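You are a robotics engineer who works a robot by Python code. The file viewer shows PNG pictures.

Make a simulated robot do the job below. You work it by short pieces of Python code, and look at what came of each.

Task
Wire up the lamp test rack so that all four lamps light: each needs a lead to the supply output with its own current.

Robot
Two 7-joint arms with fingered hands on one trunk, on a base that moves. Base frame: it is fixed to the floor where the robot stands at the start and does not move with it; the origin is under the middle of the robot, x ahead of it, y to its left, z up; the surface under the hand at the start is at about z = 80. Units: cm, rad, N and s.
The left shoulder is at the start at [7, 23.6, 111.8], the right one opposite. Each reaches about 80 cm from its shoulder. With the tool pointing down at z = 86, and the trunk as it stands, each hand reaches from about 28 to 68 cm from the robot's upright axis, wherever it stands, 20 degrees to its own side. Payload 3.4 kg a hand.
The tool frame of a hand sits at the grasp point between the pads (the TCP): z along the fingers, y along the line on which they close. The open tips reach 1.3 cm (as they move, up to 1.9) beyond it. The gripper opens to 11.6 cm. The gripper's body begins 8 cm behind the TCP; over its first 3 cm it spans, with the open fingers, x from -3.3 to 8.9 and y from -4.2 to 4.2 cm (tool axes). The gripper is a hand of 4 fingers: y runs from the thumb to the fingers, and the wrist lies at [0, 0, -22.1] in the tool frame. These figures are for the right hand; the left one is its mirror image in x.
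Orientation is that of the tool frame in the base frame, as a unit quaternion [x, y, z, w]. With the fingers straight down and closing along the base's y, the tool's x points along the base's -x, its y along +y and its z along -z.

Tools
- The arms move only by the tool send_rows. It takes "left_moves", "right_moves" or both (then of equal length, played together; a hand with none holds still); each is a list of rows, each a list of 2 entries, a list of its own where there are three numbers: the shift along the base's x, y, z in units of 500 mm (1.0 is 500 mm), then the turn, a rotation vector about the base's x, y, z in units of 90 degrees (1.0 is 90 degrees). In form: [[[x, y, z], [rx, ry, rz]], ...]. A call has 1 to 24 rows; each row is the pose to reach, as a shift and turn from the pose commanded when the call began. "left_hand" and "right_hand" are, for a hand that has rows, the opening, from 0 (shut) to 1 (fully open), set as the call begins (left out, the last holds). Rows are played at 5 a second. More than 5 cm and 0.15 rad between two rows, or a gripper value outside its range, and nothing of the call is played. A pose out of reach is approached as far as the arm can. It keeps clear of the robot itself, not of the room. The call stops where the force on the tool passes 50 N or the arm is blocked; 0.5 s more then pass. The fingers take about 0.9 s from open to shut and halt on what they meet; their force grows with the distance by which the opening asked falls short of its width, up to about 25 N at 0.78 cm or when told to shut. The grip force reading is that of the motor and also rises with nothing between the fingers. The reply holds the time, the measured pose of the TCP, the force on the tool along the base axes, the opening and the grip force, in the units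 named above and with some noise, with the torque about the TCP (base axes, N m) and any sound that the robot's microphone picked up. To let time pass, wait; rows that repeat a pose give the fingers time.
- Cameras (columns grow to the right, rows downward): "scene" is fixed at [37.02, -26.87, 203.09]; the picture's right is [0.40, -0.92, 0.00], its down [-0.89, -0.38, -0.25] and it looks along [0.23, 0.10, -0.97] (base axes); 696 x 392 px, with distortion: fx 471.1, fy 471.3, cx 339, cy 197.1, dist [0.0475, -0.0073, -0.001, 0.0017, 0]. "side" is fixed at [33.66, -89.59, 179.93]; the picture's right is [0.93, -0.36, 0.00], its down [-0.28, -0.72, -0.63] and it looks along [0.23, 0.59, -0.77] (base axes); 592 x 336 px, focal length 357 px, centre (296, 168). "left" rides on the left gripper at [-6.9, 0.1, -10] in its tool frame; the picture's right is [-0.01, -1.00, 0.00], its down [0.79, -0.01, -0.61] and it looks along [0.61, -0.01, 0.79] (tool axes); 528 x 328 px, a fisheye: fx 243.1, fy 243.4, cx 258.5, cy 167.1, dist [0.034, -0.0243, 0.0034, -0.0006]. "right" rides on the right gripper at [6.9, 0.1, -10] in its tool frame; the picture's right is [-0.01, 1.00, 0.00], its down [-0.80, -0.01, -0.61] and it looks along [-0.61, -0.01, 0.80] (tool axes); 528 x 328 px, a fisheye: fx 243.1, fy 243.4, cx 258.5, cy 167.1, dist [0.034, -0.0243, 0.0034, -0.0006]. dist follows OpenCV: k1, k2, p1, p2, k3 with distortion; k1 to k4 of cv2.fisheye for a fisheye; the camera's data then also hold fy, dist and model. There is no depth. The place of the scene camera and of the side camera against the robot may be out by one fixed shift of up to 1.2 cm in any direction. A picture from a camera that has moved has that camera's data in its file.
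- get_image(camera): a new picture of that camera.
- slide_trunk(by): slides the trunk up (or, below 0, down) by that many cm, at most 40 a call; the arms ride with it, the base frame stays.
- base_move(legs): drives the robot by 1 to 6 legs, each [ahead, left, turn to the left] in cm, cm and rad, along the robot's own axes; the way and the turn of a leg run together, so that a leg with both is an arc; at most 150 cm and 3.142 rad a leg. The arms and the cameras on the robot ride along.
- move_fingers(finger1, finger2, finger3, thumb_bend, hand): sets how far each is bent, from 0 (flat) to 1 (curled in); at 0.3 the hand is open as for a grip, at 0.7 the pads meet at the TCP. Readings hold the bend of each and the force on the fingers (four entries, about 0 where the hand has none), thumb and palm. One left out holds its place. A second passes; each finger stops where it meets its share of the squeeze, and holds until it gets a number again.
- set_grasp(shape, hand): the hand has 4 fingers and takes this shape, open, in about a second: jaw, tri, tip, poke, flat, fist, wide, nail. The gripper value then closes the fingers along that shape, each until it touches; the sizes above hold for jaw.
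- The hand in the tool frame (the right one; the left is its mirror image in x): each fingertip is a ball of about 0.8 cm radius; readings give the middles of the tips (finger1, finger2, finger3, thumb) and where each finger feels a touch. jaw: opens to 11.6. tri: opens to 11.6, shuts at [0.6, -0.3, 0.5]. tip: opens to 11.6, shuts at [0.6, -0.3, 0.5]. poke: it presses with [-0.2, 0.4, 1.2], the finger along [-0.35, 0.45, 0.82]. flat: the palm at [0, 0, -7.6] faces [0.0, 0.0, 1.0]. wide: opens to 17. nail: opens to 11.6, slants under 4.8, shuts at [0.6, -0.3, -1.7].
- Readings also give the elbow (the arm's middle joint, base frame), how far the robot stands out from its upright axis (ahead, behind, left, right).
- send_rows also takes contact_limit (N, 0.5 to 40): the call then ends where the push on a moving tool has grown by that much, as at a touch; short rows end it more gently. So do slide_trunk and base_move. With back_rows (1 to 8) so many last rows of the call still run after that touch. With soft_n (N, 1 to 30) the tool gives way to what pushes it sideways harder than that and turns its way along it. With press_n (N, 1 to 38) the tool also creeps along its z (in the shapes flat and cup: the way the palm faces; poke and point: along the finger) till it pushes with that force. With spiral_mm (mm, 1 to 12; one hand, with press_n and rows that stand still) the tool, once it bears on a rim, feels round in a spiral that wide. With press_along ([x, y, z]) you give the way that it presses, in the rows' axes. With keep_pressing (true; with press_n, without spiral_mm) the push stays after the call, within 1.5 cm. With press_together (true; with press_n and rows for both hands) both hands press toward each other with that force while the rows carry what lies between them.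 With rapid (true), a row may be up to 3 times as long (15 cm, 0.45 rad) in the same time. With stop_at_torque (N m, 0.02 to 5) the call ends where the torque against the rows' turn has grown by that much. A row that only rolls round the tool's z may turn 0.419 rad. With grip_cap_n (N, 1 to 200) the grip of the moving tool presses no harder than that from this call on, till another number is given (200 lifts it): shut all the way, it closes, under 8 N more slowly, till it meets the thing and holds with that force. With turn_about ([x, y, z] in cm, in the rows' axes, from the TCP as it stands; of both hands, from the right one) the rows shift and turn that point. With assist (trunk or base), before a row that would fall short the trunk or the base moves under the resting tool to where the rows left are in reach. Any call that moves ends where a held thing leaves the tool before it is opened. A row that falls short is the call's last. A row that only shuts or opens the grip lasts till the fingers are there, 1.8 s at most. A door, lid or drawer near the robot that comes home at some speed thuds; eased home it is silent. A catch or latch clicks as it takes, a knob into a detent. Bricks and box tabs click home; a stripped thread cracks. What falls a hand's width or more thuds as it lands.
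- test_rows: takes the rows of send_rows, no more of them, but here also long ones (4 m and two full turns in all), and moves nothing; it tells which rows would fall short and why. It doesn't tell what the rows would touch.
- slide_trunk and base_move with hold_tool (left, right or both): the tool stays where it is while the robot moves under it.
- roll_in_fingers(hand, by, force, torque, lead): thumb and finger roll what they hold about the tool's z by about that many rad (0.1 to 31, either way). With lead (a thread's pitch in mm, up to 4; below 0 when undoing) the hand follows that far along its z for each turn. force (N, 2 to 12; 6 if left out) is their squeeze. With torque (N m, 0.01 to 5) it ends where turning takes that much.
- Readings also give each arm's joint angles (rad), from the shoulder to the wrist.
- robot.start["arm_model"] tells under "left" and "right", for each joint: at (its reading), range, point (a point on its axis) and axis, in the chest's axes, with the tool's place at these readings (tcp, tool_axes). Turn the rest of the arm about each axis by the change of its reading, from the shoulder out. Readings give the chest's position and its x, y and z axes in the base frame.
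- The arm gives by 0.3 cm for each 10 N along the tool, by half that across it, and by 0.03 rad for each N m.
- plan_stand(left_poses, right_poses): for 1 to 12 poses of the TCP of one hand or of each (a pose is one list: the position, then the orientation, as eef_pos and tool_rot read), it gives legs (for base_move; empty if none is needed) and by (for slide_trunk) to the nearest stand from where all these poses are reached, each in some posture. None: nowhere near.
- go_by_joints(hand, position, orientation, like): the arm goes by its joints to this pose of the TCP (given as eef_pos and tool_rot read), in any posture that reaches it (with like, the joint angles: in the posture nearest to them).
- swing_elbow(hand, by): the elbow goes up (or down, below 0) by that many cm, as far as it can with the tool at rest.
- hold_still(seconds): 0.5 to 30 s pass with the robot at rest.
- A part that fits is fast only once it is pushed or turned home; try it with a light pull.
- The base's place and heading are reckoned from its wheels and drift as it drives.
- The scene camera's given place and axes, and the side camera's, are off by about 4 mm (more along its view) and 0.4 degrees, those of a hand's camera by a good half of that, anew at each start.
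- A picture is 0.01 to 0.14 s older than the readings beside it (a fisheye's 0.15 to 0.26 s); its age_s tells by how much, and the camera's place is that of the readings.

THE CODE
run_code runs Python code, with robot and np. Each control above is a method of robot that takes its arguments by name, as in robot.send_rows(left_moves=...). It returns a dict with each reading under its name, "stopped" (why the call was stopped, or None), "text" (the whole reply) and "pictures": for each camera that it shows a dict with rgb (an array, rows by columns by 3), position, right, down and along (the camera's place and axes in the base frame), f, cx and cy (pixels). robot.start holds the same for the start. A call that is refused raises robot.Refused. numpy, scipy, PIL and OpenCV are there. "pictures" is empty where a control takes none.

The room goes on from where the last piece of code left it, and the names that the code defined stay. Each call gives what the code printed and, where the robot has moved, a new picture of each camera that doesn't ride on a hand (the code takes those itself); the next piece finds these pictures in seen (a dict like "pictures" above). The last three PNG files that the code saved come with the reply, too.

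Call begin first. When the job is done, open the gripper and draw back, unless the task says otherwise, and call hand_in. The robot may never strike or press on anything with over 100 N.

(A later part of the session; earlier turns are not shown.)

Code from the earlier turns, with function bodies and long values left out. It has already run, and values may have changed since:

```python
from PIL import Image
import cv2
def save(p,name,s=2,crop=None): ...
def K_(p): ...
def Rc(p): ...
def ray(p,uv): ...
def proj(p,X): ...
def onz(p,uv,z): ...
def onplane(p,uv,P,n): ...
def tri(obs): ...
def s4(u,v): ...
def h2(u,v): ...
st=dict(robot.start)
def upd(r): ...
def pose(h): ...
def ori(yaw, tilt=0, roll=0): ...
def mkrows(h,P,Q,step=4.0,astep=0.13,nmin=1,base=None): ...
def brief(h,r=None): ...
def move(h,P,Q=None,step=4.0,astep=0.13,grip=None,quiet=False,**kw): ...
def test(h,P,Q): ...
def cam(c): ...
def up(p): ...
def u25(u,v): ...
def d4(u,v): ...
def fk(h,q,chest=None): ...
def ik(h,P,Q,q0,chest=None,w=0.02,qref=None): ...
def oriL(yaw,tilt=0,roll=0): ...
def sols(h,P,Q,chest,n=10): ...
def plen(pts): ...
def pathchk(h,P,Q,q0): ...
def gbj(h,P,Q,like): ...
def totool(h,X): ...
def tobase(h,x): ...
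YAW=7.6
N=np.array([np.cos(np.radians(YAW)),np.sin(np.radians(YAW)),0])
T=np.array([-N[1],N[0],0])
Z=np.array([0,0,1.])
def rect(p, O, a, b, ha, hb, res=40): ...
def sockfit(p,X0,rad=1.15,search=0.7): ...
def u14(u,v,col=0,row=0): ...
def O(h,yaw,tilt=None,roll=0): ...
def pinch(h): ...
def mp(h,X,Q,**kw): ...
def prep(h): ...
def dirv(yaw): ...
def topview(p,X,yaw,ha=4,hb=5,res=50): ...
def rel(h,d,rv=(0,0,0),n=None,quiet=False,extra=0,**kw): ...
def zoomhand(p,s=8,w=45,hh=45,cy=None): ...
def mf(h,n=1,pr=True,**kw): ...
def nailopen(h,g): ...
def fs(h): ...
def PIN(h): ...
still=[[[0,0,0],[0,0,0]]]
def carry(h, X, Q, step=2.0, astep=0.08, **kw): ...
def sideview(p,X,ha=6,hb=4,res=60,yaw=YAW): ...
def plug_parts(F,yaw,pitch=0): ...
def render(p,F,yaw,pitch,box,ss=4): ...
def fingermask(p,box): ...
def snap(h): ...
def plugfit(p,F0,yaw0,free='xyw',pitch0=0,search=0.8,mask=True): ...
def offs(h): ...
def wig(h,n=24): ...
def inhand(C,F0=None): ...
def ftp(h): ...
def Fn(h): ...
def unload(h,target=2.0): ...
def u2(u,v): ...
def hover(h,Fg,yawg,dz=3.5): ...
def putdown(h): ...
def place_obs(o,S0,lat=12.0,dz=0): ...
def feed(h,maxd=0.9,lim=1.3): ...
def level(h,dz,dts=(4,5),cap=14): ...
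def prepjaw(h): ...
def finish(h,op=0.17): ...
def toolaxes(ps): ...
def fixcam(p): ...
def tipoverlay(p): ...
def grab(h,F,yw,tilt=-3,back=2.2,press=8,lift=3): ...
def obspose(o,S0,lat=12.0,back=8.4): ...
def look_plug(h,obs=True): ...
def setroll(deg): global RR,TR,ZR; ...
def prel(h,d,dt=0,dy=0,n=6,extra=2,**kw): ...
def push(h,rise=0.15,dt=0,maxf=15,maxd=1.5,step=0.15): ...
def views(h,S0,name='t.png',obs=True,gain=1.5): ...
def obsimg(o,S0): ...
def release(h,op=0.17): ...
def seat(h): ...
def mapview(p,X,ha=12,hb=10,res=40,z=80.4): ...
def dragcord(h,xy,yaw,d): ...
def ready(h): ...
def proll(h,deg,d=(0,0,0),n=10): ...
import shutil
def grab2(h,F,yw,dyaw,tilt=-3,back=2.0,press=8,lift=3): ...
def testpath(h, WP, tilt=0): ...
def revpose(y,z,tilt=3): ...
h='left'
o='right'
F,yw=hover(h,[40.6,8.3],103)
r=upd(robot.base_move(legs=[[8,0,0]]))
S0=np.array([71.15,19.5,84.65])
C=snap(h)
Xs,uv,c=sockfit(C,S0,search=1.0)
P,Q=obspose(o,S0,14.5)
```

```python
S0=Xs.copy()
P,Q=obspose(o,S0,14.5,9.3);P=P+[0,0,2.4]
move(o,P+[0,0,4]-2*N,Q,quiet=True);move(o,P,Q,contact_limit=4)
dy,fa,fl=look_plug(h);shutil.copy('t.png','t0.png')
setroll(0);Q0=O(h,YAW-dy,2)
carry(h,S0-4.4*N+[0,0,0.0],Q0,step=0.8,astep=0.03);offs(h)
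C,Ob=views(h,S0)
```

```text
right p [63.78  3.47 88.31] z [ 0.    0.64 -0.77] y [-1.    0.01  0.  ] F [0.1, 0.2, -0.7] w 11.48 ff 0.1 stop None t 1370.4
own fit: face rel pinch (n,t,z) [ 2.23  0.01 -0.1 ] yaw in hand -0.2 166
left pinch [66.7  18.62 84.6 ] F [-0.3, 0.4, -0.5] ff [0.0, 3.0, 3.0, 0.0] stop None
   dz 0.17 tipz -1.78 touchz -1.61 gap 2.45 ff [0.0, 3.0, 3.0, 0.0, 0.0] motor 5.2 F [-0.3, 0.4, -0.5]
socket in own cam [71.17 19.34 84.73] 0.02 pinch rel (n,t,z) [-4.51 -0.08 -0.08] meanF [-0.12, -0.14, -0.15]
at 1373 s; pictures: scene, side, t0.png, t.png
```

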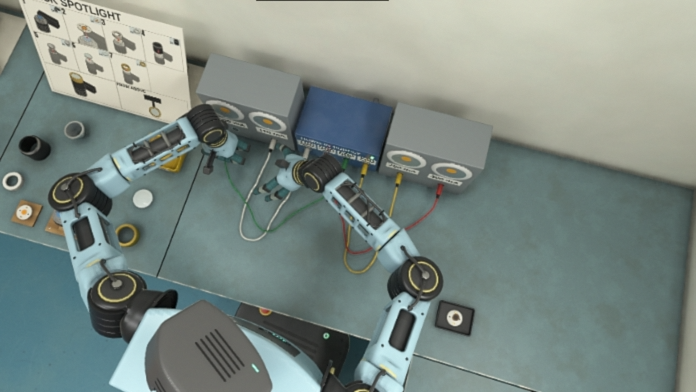

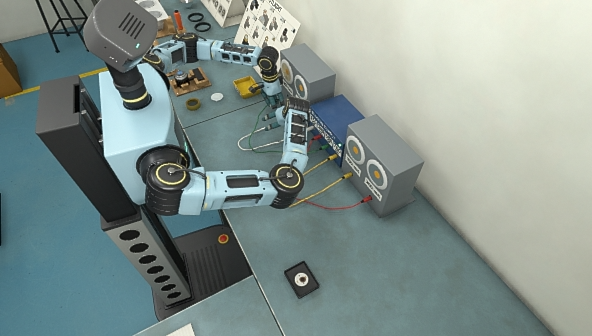

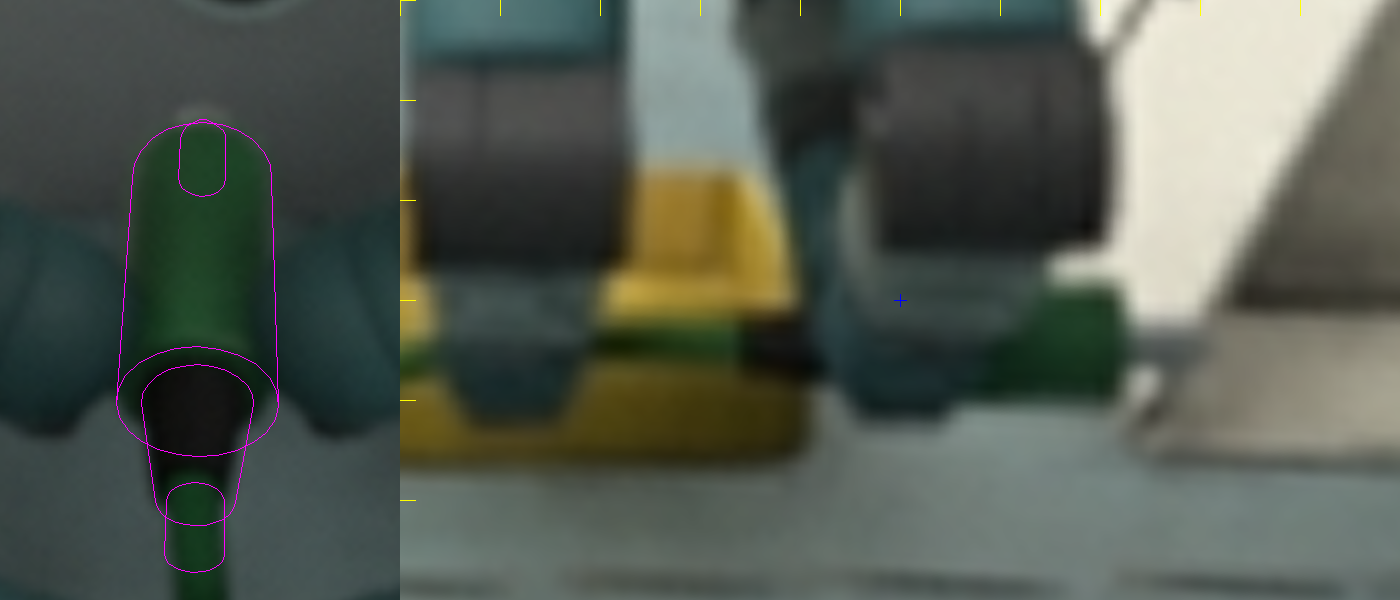

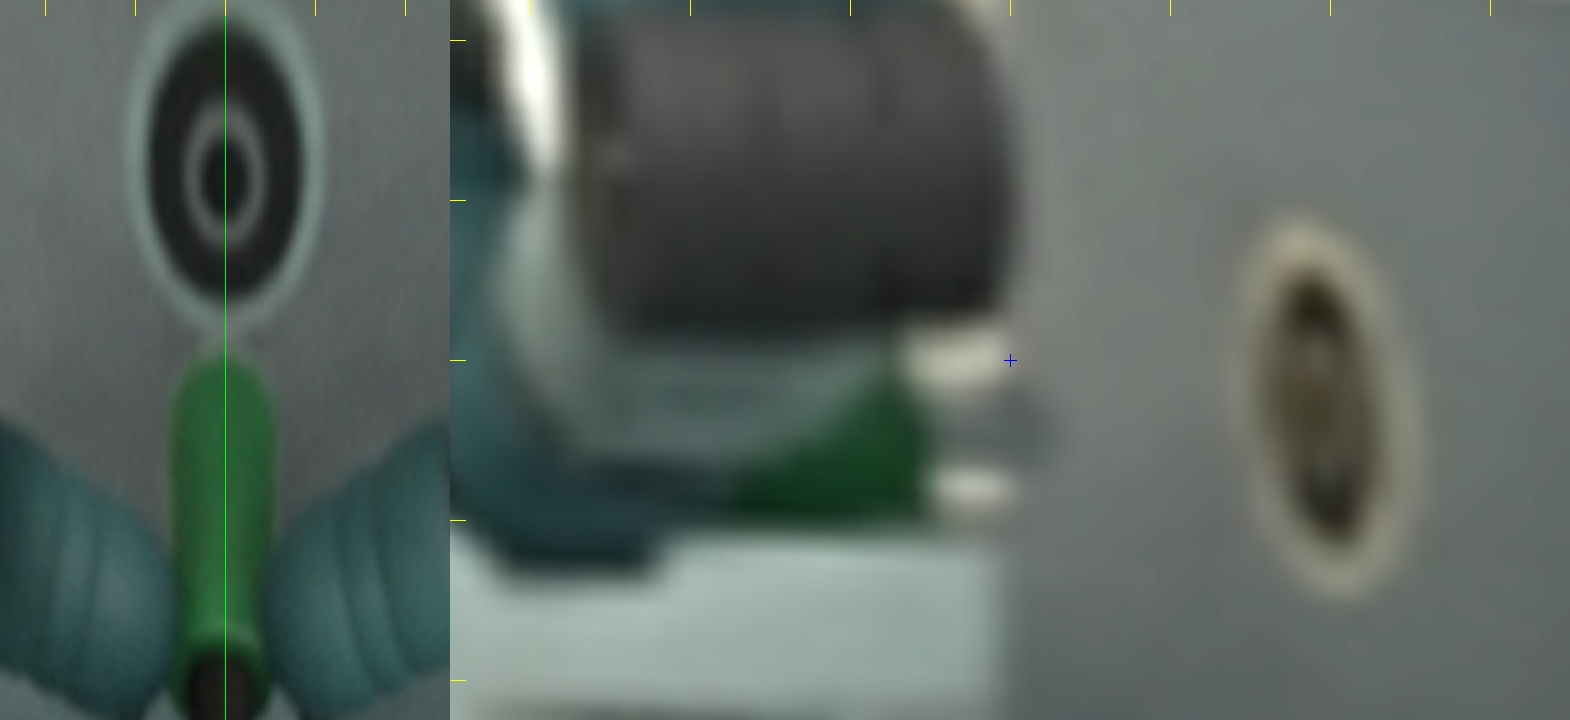

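```python
S0=S0+0.2*N
proll(h,-30,[0,0,0.13]);setroll(-30);offs(h)
prel(h,1.05*N,n=5)
C,Ob=views(h,S0)
```

```text
[66.7  18.66 84.67] [0.2, 0.5, 0.1] None
   dz 0.17 tipz -1.78 touchz -1.6 gap 2.45 ff [0.0, 2.9, 2.9, 0.0, 0.0] motor 4.8 F [0.2, 0.5, 0.1]
left pinch [67.72 18.69 84.67] F(n,t,z) [-0.84  0.52 -0.1 ] ff [0.1, 2.8, 2.9, 0.1] stop None None
socket in own cam [71.36 19.47 84.61] 0.13 pinch rel (n,t,z) [-3.69 -0.17  0.01] meanF [-0.03, -0.21, -0.09]
at 1378 s; pictures: scene, side, t.png
```

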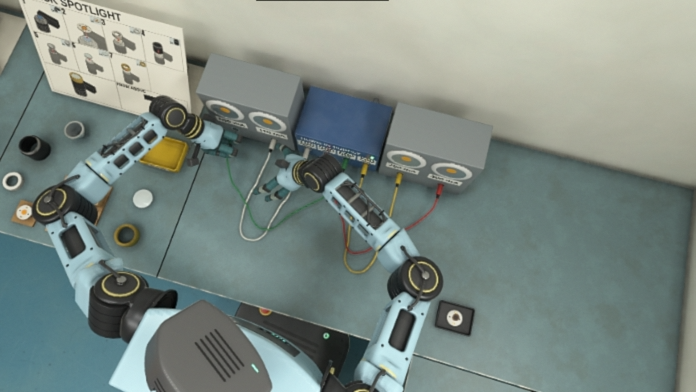

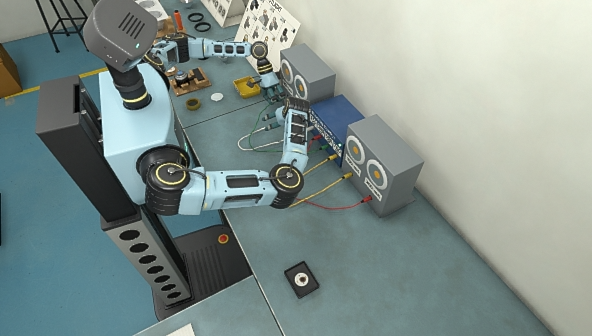

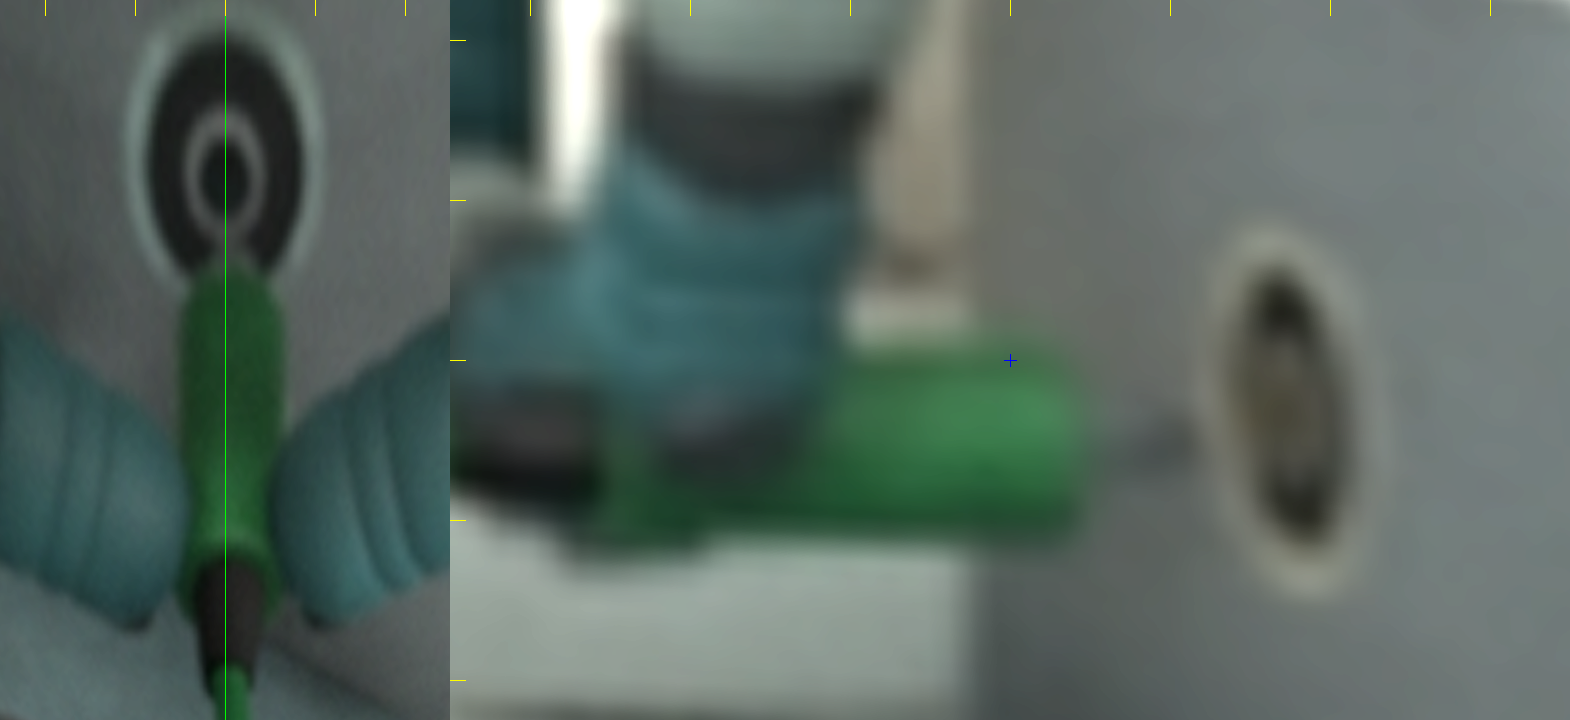

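```python
prel(h,0.18*T+0.16*Z+0.2*N,n=3)
C,Ob=views(h,S0,name='t0.png');offs(h)
```

```text
left pinch [67.99 19.09 84.74] F(n,t,z) [ 0.44 -0.46  0.2 ] ff [0.0, 2.8, 3.0, 0.1] stop None None
socket in own cam [71.37 19.36 84.62] 0.22 pinch rel (n,t,z) [-3.39  0.2   0.08] meanF [0.17, -0.25, -0.1]
   dz 0.17 tipz -1.78 touchz -1.6 gap 2.45 ff [0.0, 2.7, 2.9, 0.0, 0.0] motor 5.7 F [0.2, -0.1, 0.0]
at 1379 s; pictures: scene, side, t0.png
```

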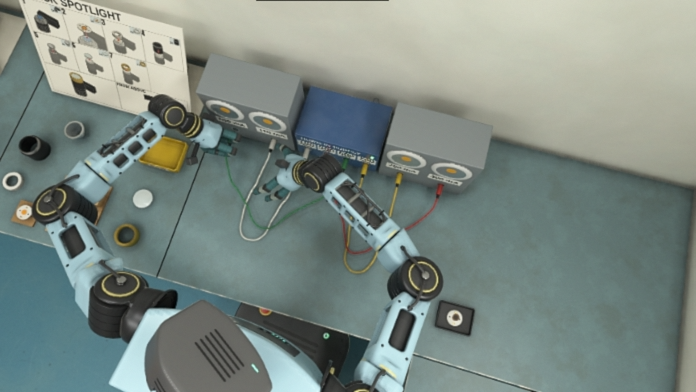

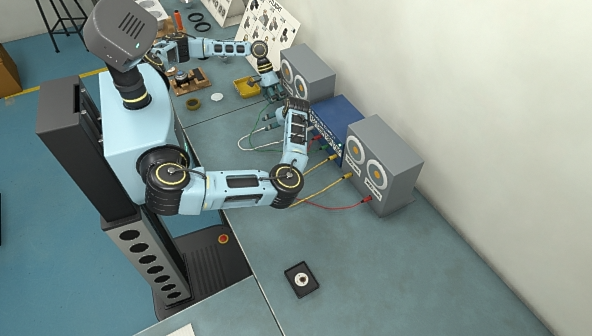

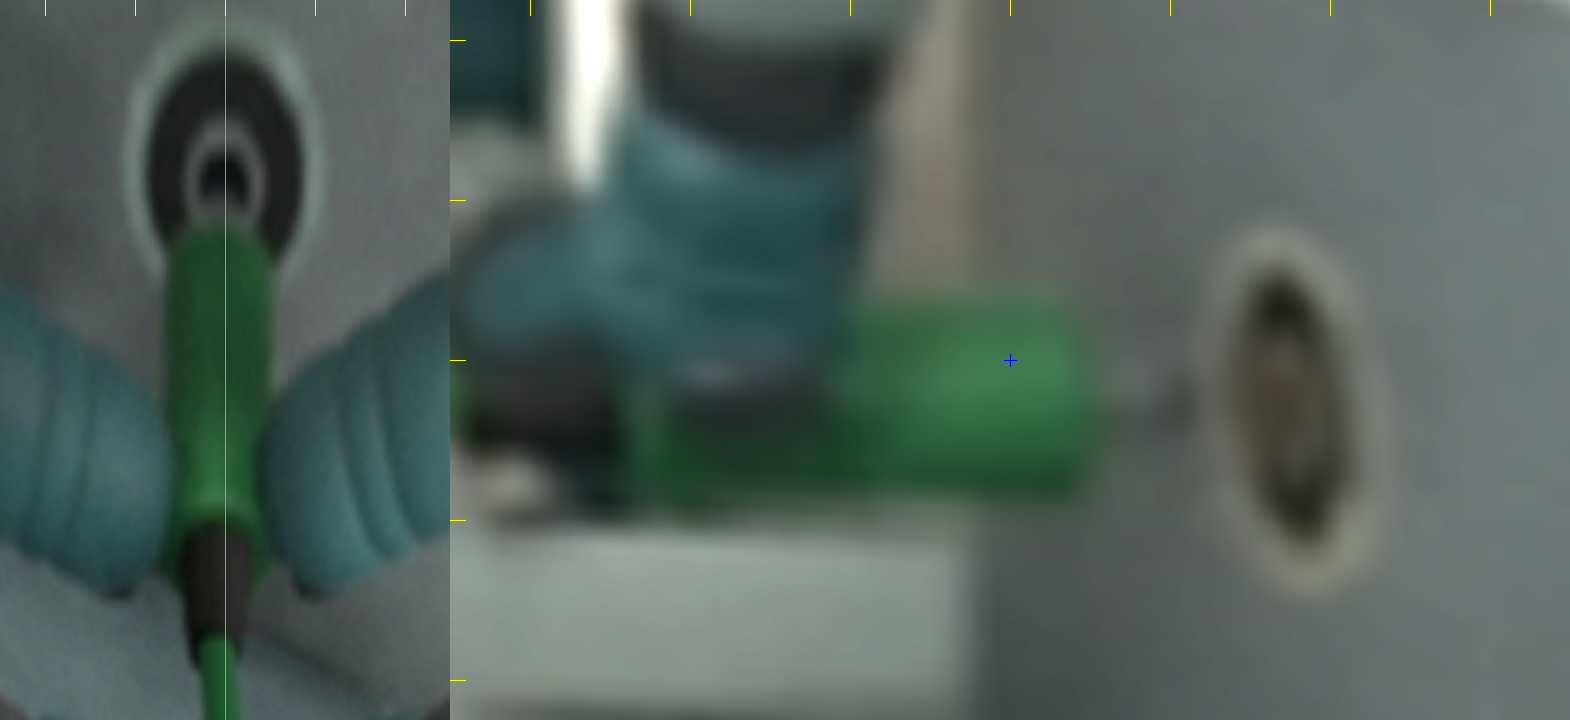

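```python
prel(h,-0.08*T-0.03*Z+0.1*N,n=2)
feed(h,maxd=0.9,lim=1.0);offs(h)
C,Ob=views(h,S0)
```

```text
left pinch [68.02 18.86 84.82] F(n,t,z) [ 0.43 -0.56 -0.9 ] ff [0.0, 2.9, 2.8, 0.0] stop None None
fed 0.6 [0.1, 0.2, -0.0, 0.4, -0.9, -2.6]
   F [-2.57  0.04 -0.46] M about pinch (Ncm) [-1.44 -3.63  2.59] tilt 1.9
   dz 0.16 tipz -1.76 touchz -1.6 gap 2.37 ff [0.1, 2.7, 3.1, 0.1, 0.0] motor 4.7 F [-3.5, 0.3, 0.6]
socket in own cam [71.37 19.34 84.67] 0.41 pinch rel (n,t,z) [-2.88 -0.05  0.02] meanF [-2.62, 0.01, 0.02]
at 1386 s; pictures: scene, side, t.png
```

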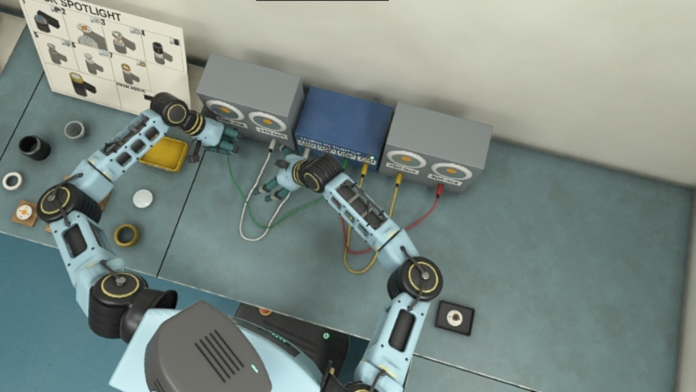

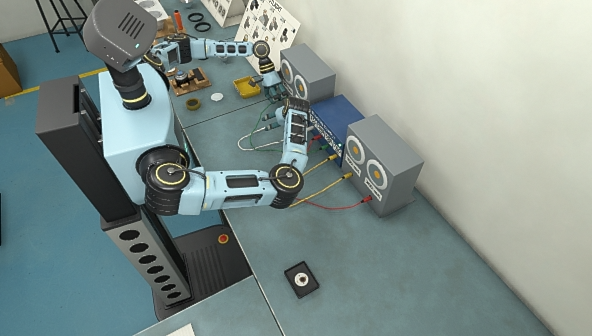

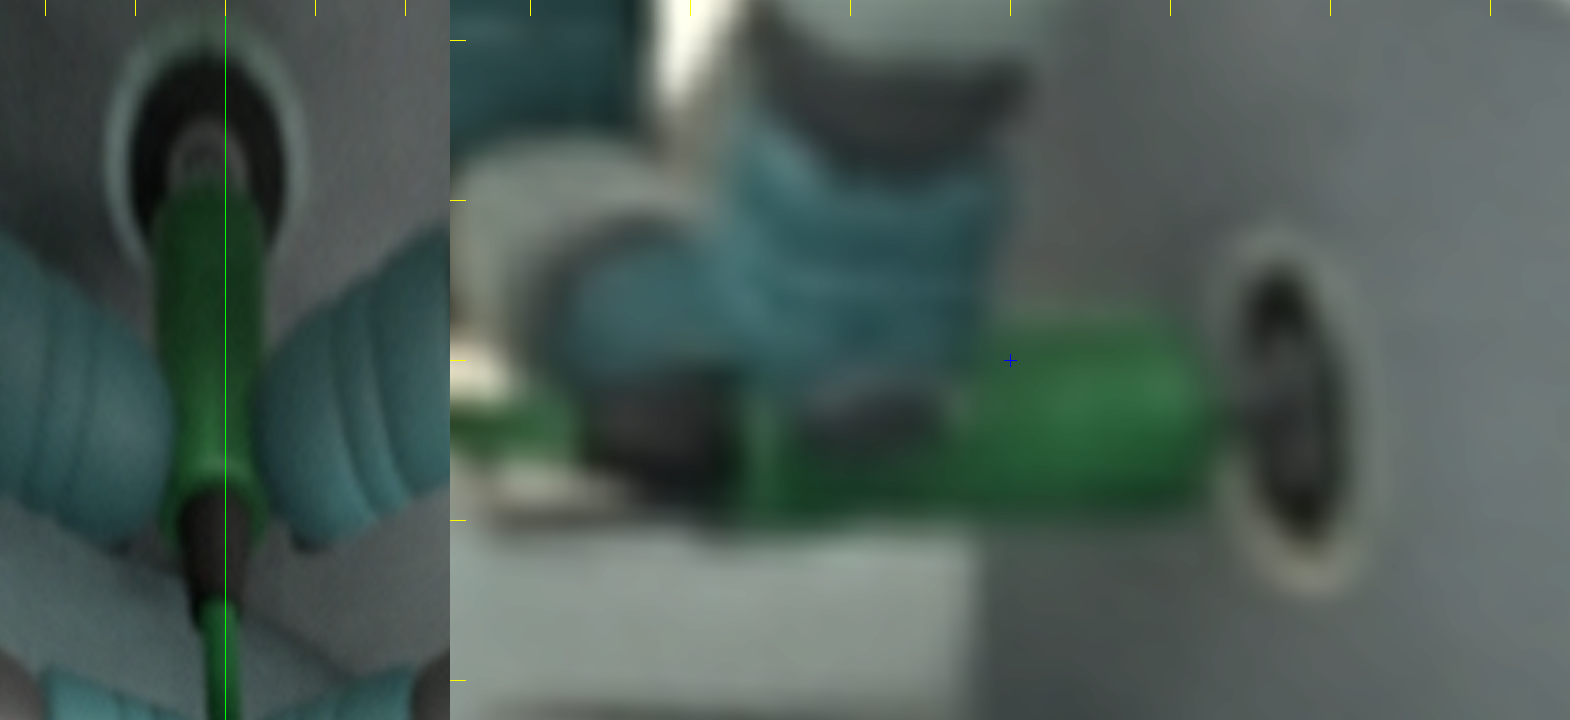

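```python
upd(robot.send_rows(**{h+'_moves':[[list((0.1*T+0.05*Z)/50),[0,0,0]]]*3,h+'_hand':0.0},grip_cap_n=15));offs(h)
ok=push(h,rise=0.04,dt=1.5,step=0.22)
offs(h)
if ok: seat(h)
offs(h)
C,Ob=views(h,S0)
```

```text
dz 0.37 tipz -1.88 touchz -1.5 gap 2.0 ff [0.0, 2.7, 2.9, 0.0, 0.1] motor 4.5 F [-0.8, -0.3, 0.4]
0.22 F [-3.14  0.14  0.08] Mt 2.0 Mz 1.0 ff [1.1, 1.3] motor 4.9 None None
   dz 0.55 tipz -1.87 touchz -1.32 gap 1.91 ff [0.0, 1.1, 1.3, 0.0, 0.0] motor 4.9 F [-2.1, 0.2, -0.4]
   dz 0.55 tipz -1.87 touchz -1.32 gap 1.91 ff [0.0, 1.1, 1.3, 0.0, 0.0] motor 4.9 F [-2.1, 0.2, -0.4]
socket in own cam [71.36 19.43 84.74] 0.24 pinch rel (n,t,z) [-2.67  0.16  0.24] meanF [-2.92, -0.55, -0.12]
at 1389 s; pictures: scene, side, t.png
```

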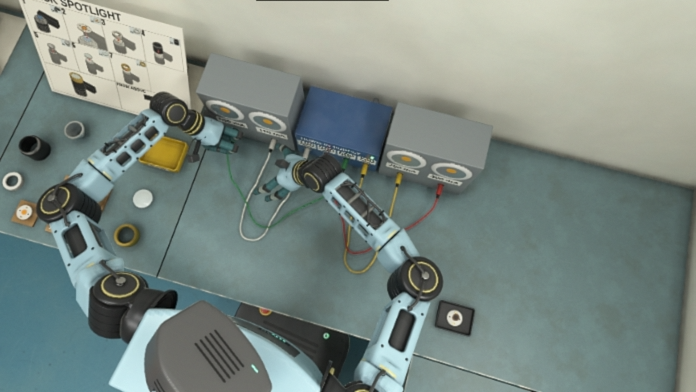

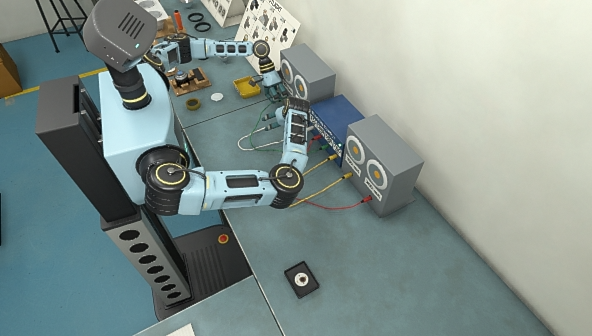

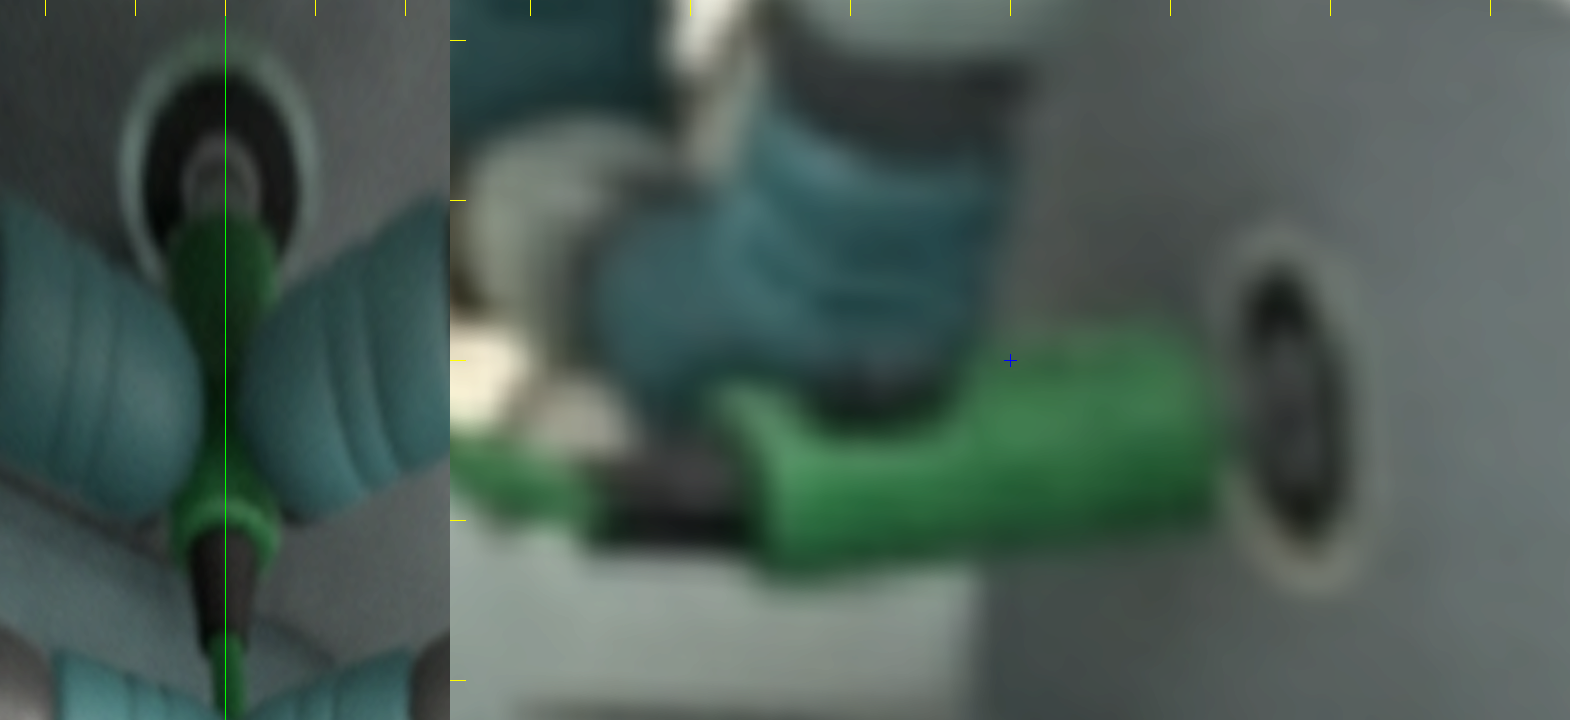

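```python
upd(robot.send_rows(**{h+'_moves':still*1},grip_cap_n=5))
r=rel(h,-1.8*N-0.3*ZR,n=4);offs(h)
carry(h,S0-7.5*N-0.7*T+[0,0,-1.6],O(h,YAW+8,0),step=0.8,astep=0.07);offs(h)
setroll(0)
C=snap(h);Ob=cam(o)
Image.fromarray(np.hstack([cv2.resize(up(C),(880,546),interpolation=cv2.INTER_CUBIC),cv2.resize(sideview(Ob,pinch(h),7,4.34,63),(880,546))])).save('t.png')
```

```text
left pinch [67.01 18.74 84.67] F [0.8, 0.0, -0.9] ff [0.0, 0.0, 0.0, 0.0, 0.0, 0.0] stop None
   dz 0.7 tipz -1.96 touchz -1.26 gap 1.66 ff [0.0, 0.0, 0.0, 0.0, 0.0] motor 4.7 F [0.8, 0.0, -0.9]
left pinch [64.16 17.52 83.04] F [-0.1, 0.6, 0.0] ff [0.0, 0.0, 0.1, 0.1] stop None
   dz 0.7 tipz -1.96 touchz -1.26 gap 1.66 ff [0.0, 0.0, 0.1, 0.1, 0.2] motor 5.9 F [-0.1, 0.6, 0.0]
at 1393 s; pictures: scene, side, t.png
```

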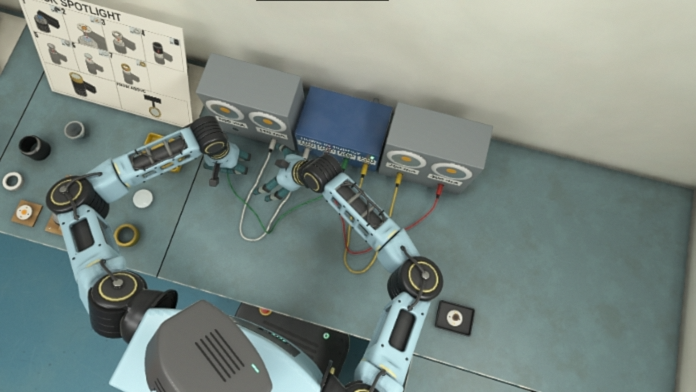

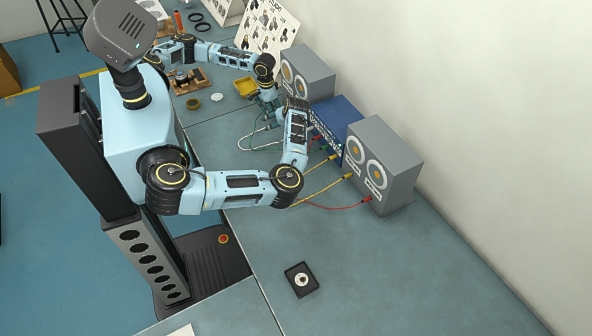

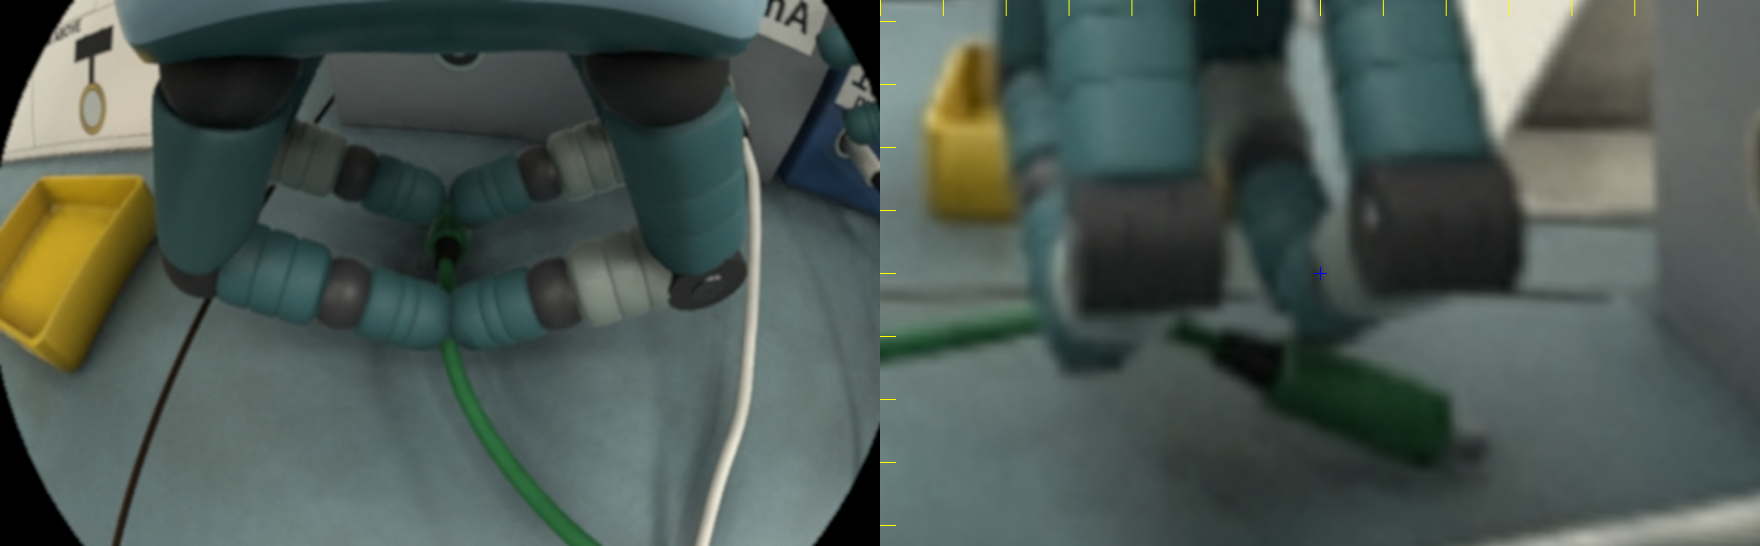

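```python
carry(h,[61,18,82.6],O(h,42,0),step=0.7,astep=0.06)
rel(h,[0,0,-0.7],n=3,contact_limit=2.0)
upd(robot.send_rows(**{h+'_moves':still*6,h+'_hand':0.3}))
X=pinch(h);rel(h,[0,0,3],n=6)
ready(h)
F,yw=hover(h,(X+2.0*dirv(42))[:2],42)
```

```text
left pinch [60.77 18.08 82.53] F [-0.3, -0.4, 0.1] ff [0.0, 0.0, 0.0, 0.0] stop None
left pinch [60.9  18.01 81.95] F [-0.3, -0.1, 0.1] ff [0.0, 1.0, 1.1, 0.0, 0.0, 0.1] stop None
left pinch [60.93 17.96 84.98] F [0.1, 0.0, -0.1] ff [0.0, 0.0, 0.1, 0.1, 0.1, 0.0] stop None
[[-1.94, 1.92, -1.74], [1.92, 2.03, -1.74], [1.92, -2.02, -1.85], [-1.92, -1.9, -1.71]] [0.67, 0.67, 0.66, 0.48]
plug face [62.18 19.52 80.6 ] yaw 68.9 cost 74 joints [0.838, 1.094, -1.031, 1.899, 1.232, -1.553, -0.124] stop None
at 1406 s; pictures: scene, side, t.png
```

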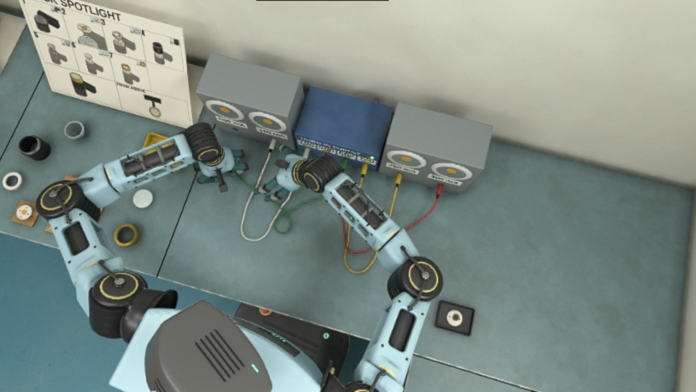

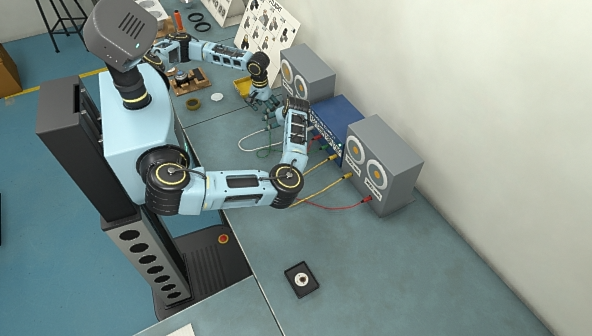

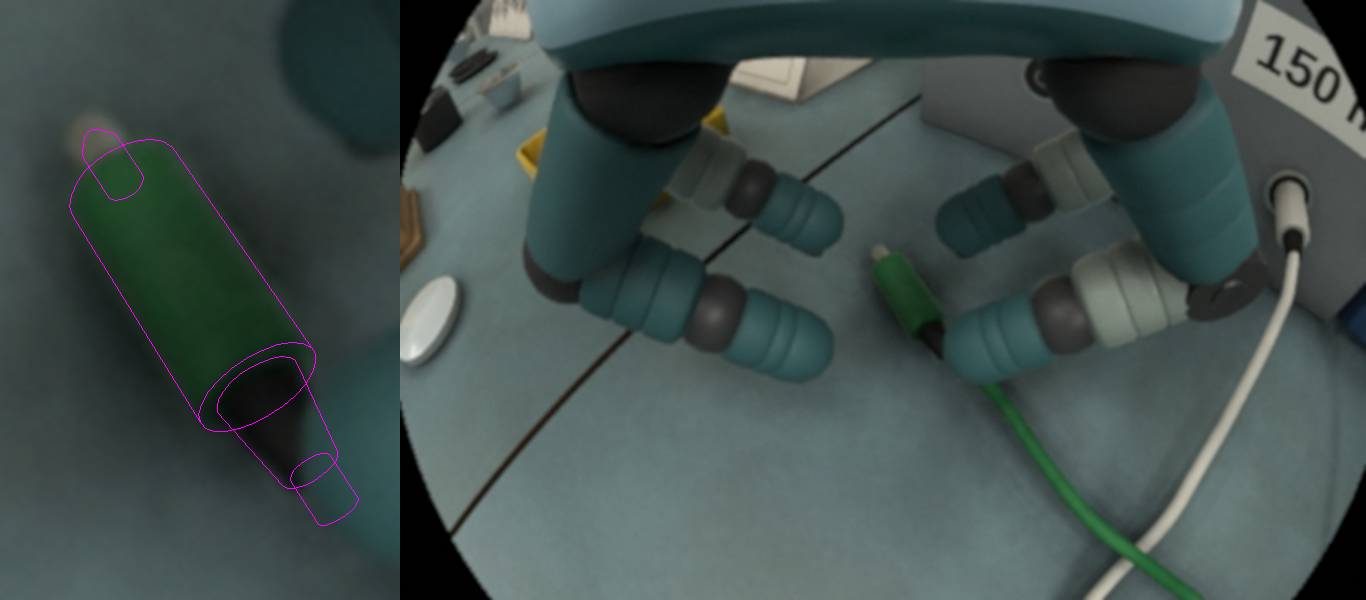

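```python
move(o,pose(o)[0]+[0,-4,0.5],pose(o)[1],quiet=True)
Fh=F.copy();F,yw=hover(h,Fh[:2],66)
grab(h,F,yw,-3,press=11,lift=2.5)
carry(h,[61,18.5,85],O(h,35,0),step=1.0,astep=0.07)
carry(h,[62.5,18.2,85],O(h,YAW,0),step=1.0,astep=0.07);offs(h)
P,Q=obspose(o,S0,14.5,9.3);move(o,P+[0,0,2.4],Q,contact_limit=4,quiet=True)
dy,fa,fl=look_plug(h)
```

```text
plug face [62.05 19.3  80.6 ] yaw 71.6 cost 216 joints [0.826, 1.044, -0.997, 1.866, 1.206, -1.583, 0.293] stop None
touch z 81.02 [0.1, 0.0, 0.9, 0.0, 0.1, 0.0] axial err 0.13 lat err -0.1 yaw err 0.6
touch z 80.92 [0.0, 0.5, 1.1, 0.0, 0.1, 0.0] axial err 0.05 lat err 0.09 yaw err -0.3
[0.0, 4.2, 7.2, 0.0, 0.0, 0.1]
   dz 0.44 tipz -1.9 touchz -1.46 gap 2.38 ff [0.0, 7.2, 9.7, 0.0, 3.4] motor 4.7 F [-1.4, 0.7, 11.1]
   dz 0.15 tipz -1.78 touchz -1.63 gap 2.48 ff [0.1, 3.2, 3.4, 0.0, 0.0] motor 4.8 F [-0.8, -0.3, -0.5]
left pinch [61.21 18.44 85.05] F [-0.4, -0.2, -0.3] ff [0.0, 3.1, 3.4, 0.1] stop None
left pinch [62.35 18.29 84.91] F [-0.3, -0.4, -0.8] ff [0.0, 3.1, 3.2, 0.1] stop None
   dz 0.2 tipz -1.78 touchz -1.59 gap 2.48 ff [0.0, 3.1, 3.2, 0.1, 0.1] motor 4.7 F [-0.3, -0.4, -0.8]
own fit: face rel pinch (n,t,z) [ 2.18 -0.04 -0.1 ] yaw in hand -0.3 164
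at 1434 s; pictures: scene, side, t0.png, t.png
```

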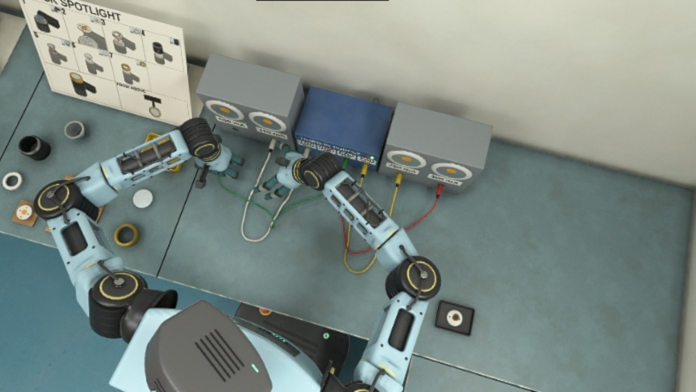

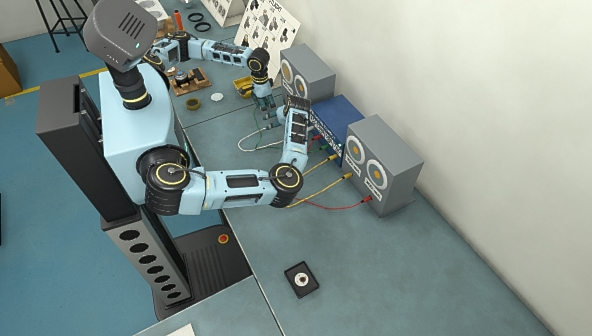

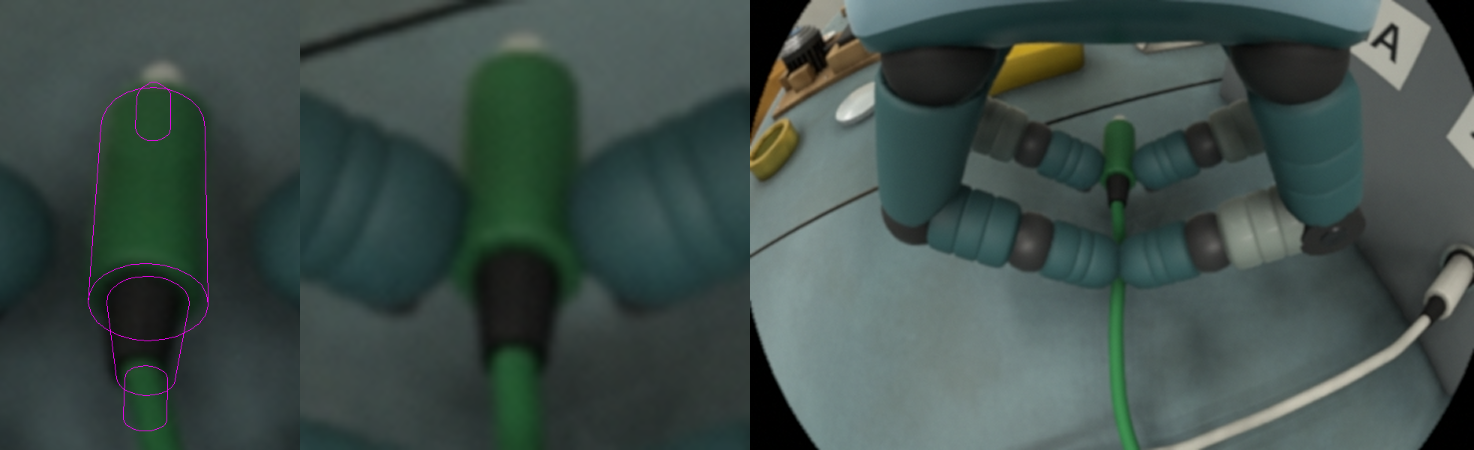

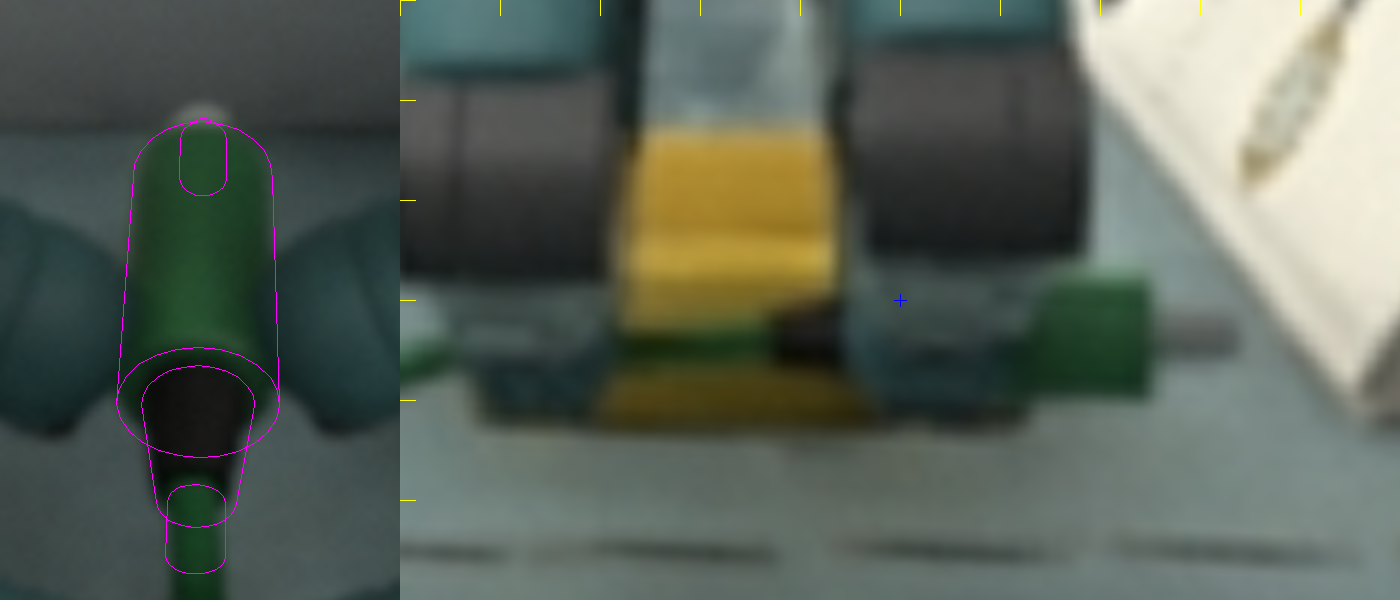

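```python
setroll(-30);Qr=RR*O(h,YAW-dy,2)
carry(h,S0-5.5*N+[0,0,0.0],Qr,step=0.8,astep=0.06)
carry(h,S0-3.6*N-0.03*T+[0,0,-0.03],Qr,step=0.6,astep=0.06);offs(h)
C,Ob=views(h,S0)
```

```text
left pinch [65.98 18.71 84.69] F [0.3, -0.7, 0.1] ff [0.2, 2.8, 3.1, 0.0] stop None
left pinch [67.94 18.67 84.65] F [0.0, 0.5, -0.1] ff [0.1, 2.8, 3.1, 0.0] stop None
   dz 0.17 tipz -1.78 touchz -1.61 gap 2.48 ff [0.1, 2.8, 3.1, 0.0, 0.0] motor 5.1 F [0.0, 0.5, -0.1]
socket in own cam [71.36 19.42 84.48] 0.1 pinch rel (n,t,z) [-3.48 -0.21 -0.01] meanF [-0.2, 0.09, -0.06]
at 1438 s; pictures: scene, side, t.png
```

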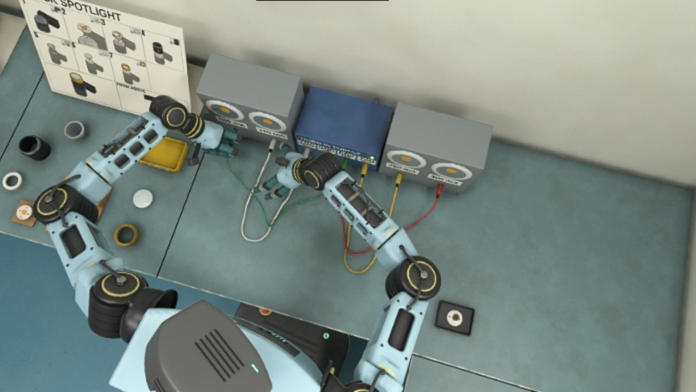

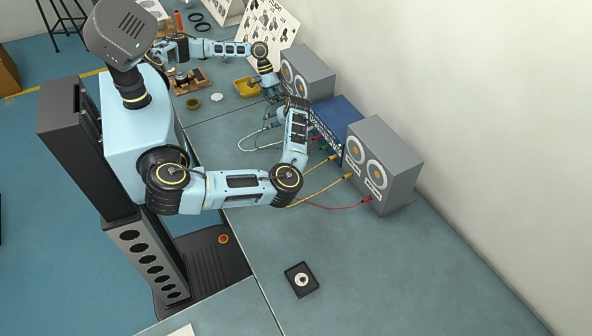

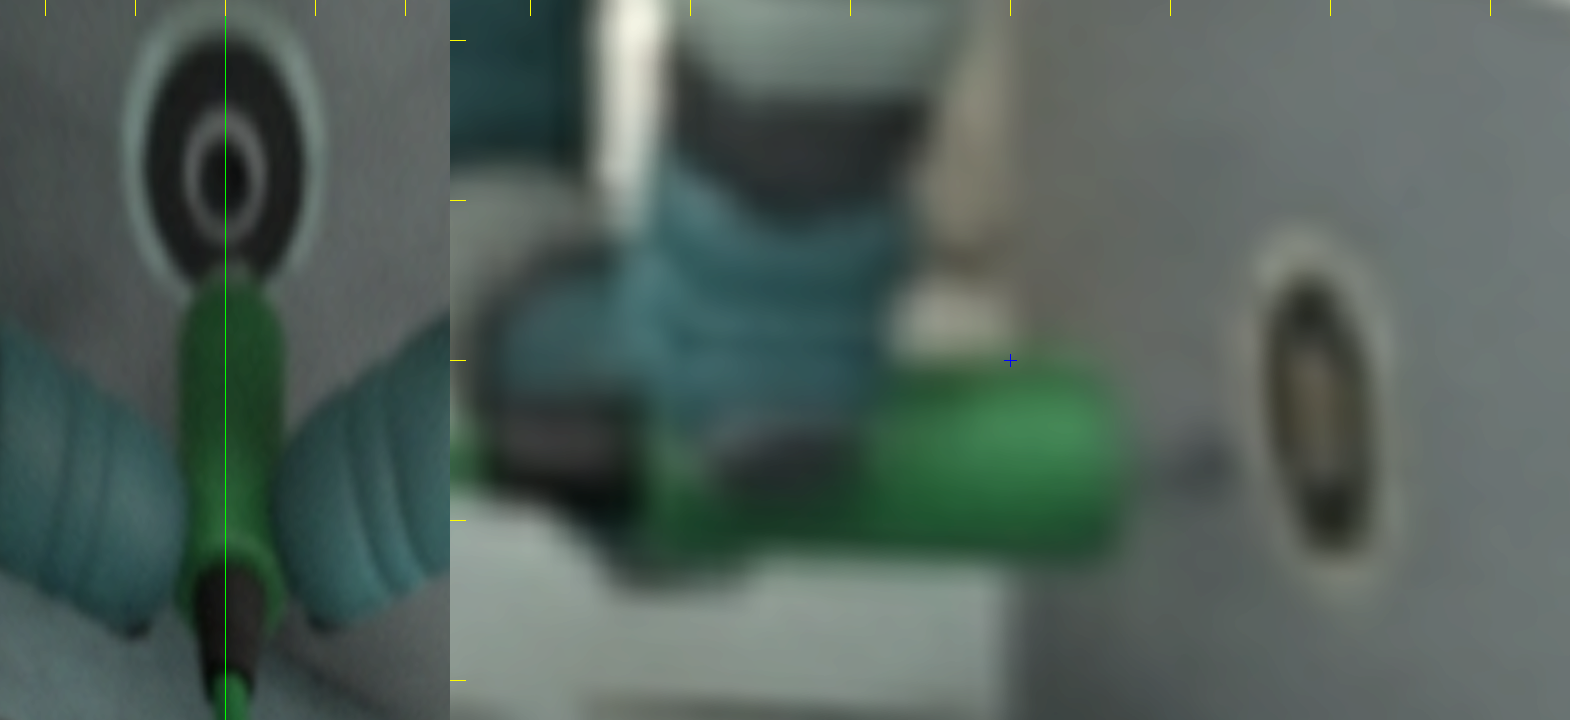

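```python
prel(h,0.17*T+0.22*Z+0.2*N,dt=1.0,n=3)
C,Ob=views(h,S0);offs(h)
```

```text
left pinch [68.1  18.9  84.82] F(n,t,z) [-0.28 -0.57  0.2 ] ff [0.1, 2.8, 3.0, 0.0] stop None None
socket in own cam [71.36 19.4  84.59] 0.15 pinch rel (n,t,z) [-3.3   0.01  0.15] meanF [-0.23, -0.06, -0.28]
   dz 0.16 tipz -1.78 touchz -1.62 gap 2.48 ff [0.0, 2.8, 3.2, 0.0, 0.1] motor 5.0 F [-0.9, -0.2, 0.0]
at 1440 s; pictures: scene, side, t.png
```

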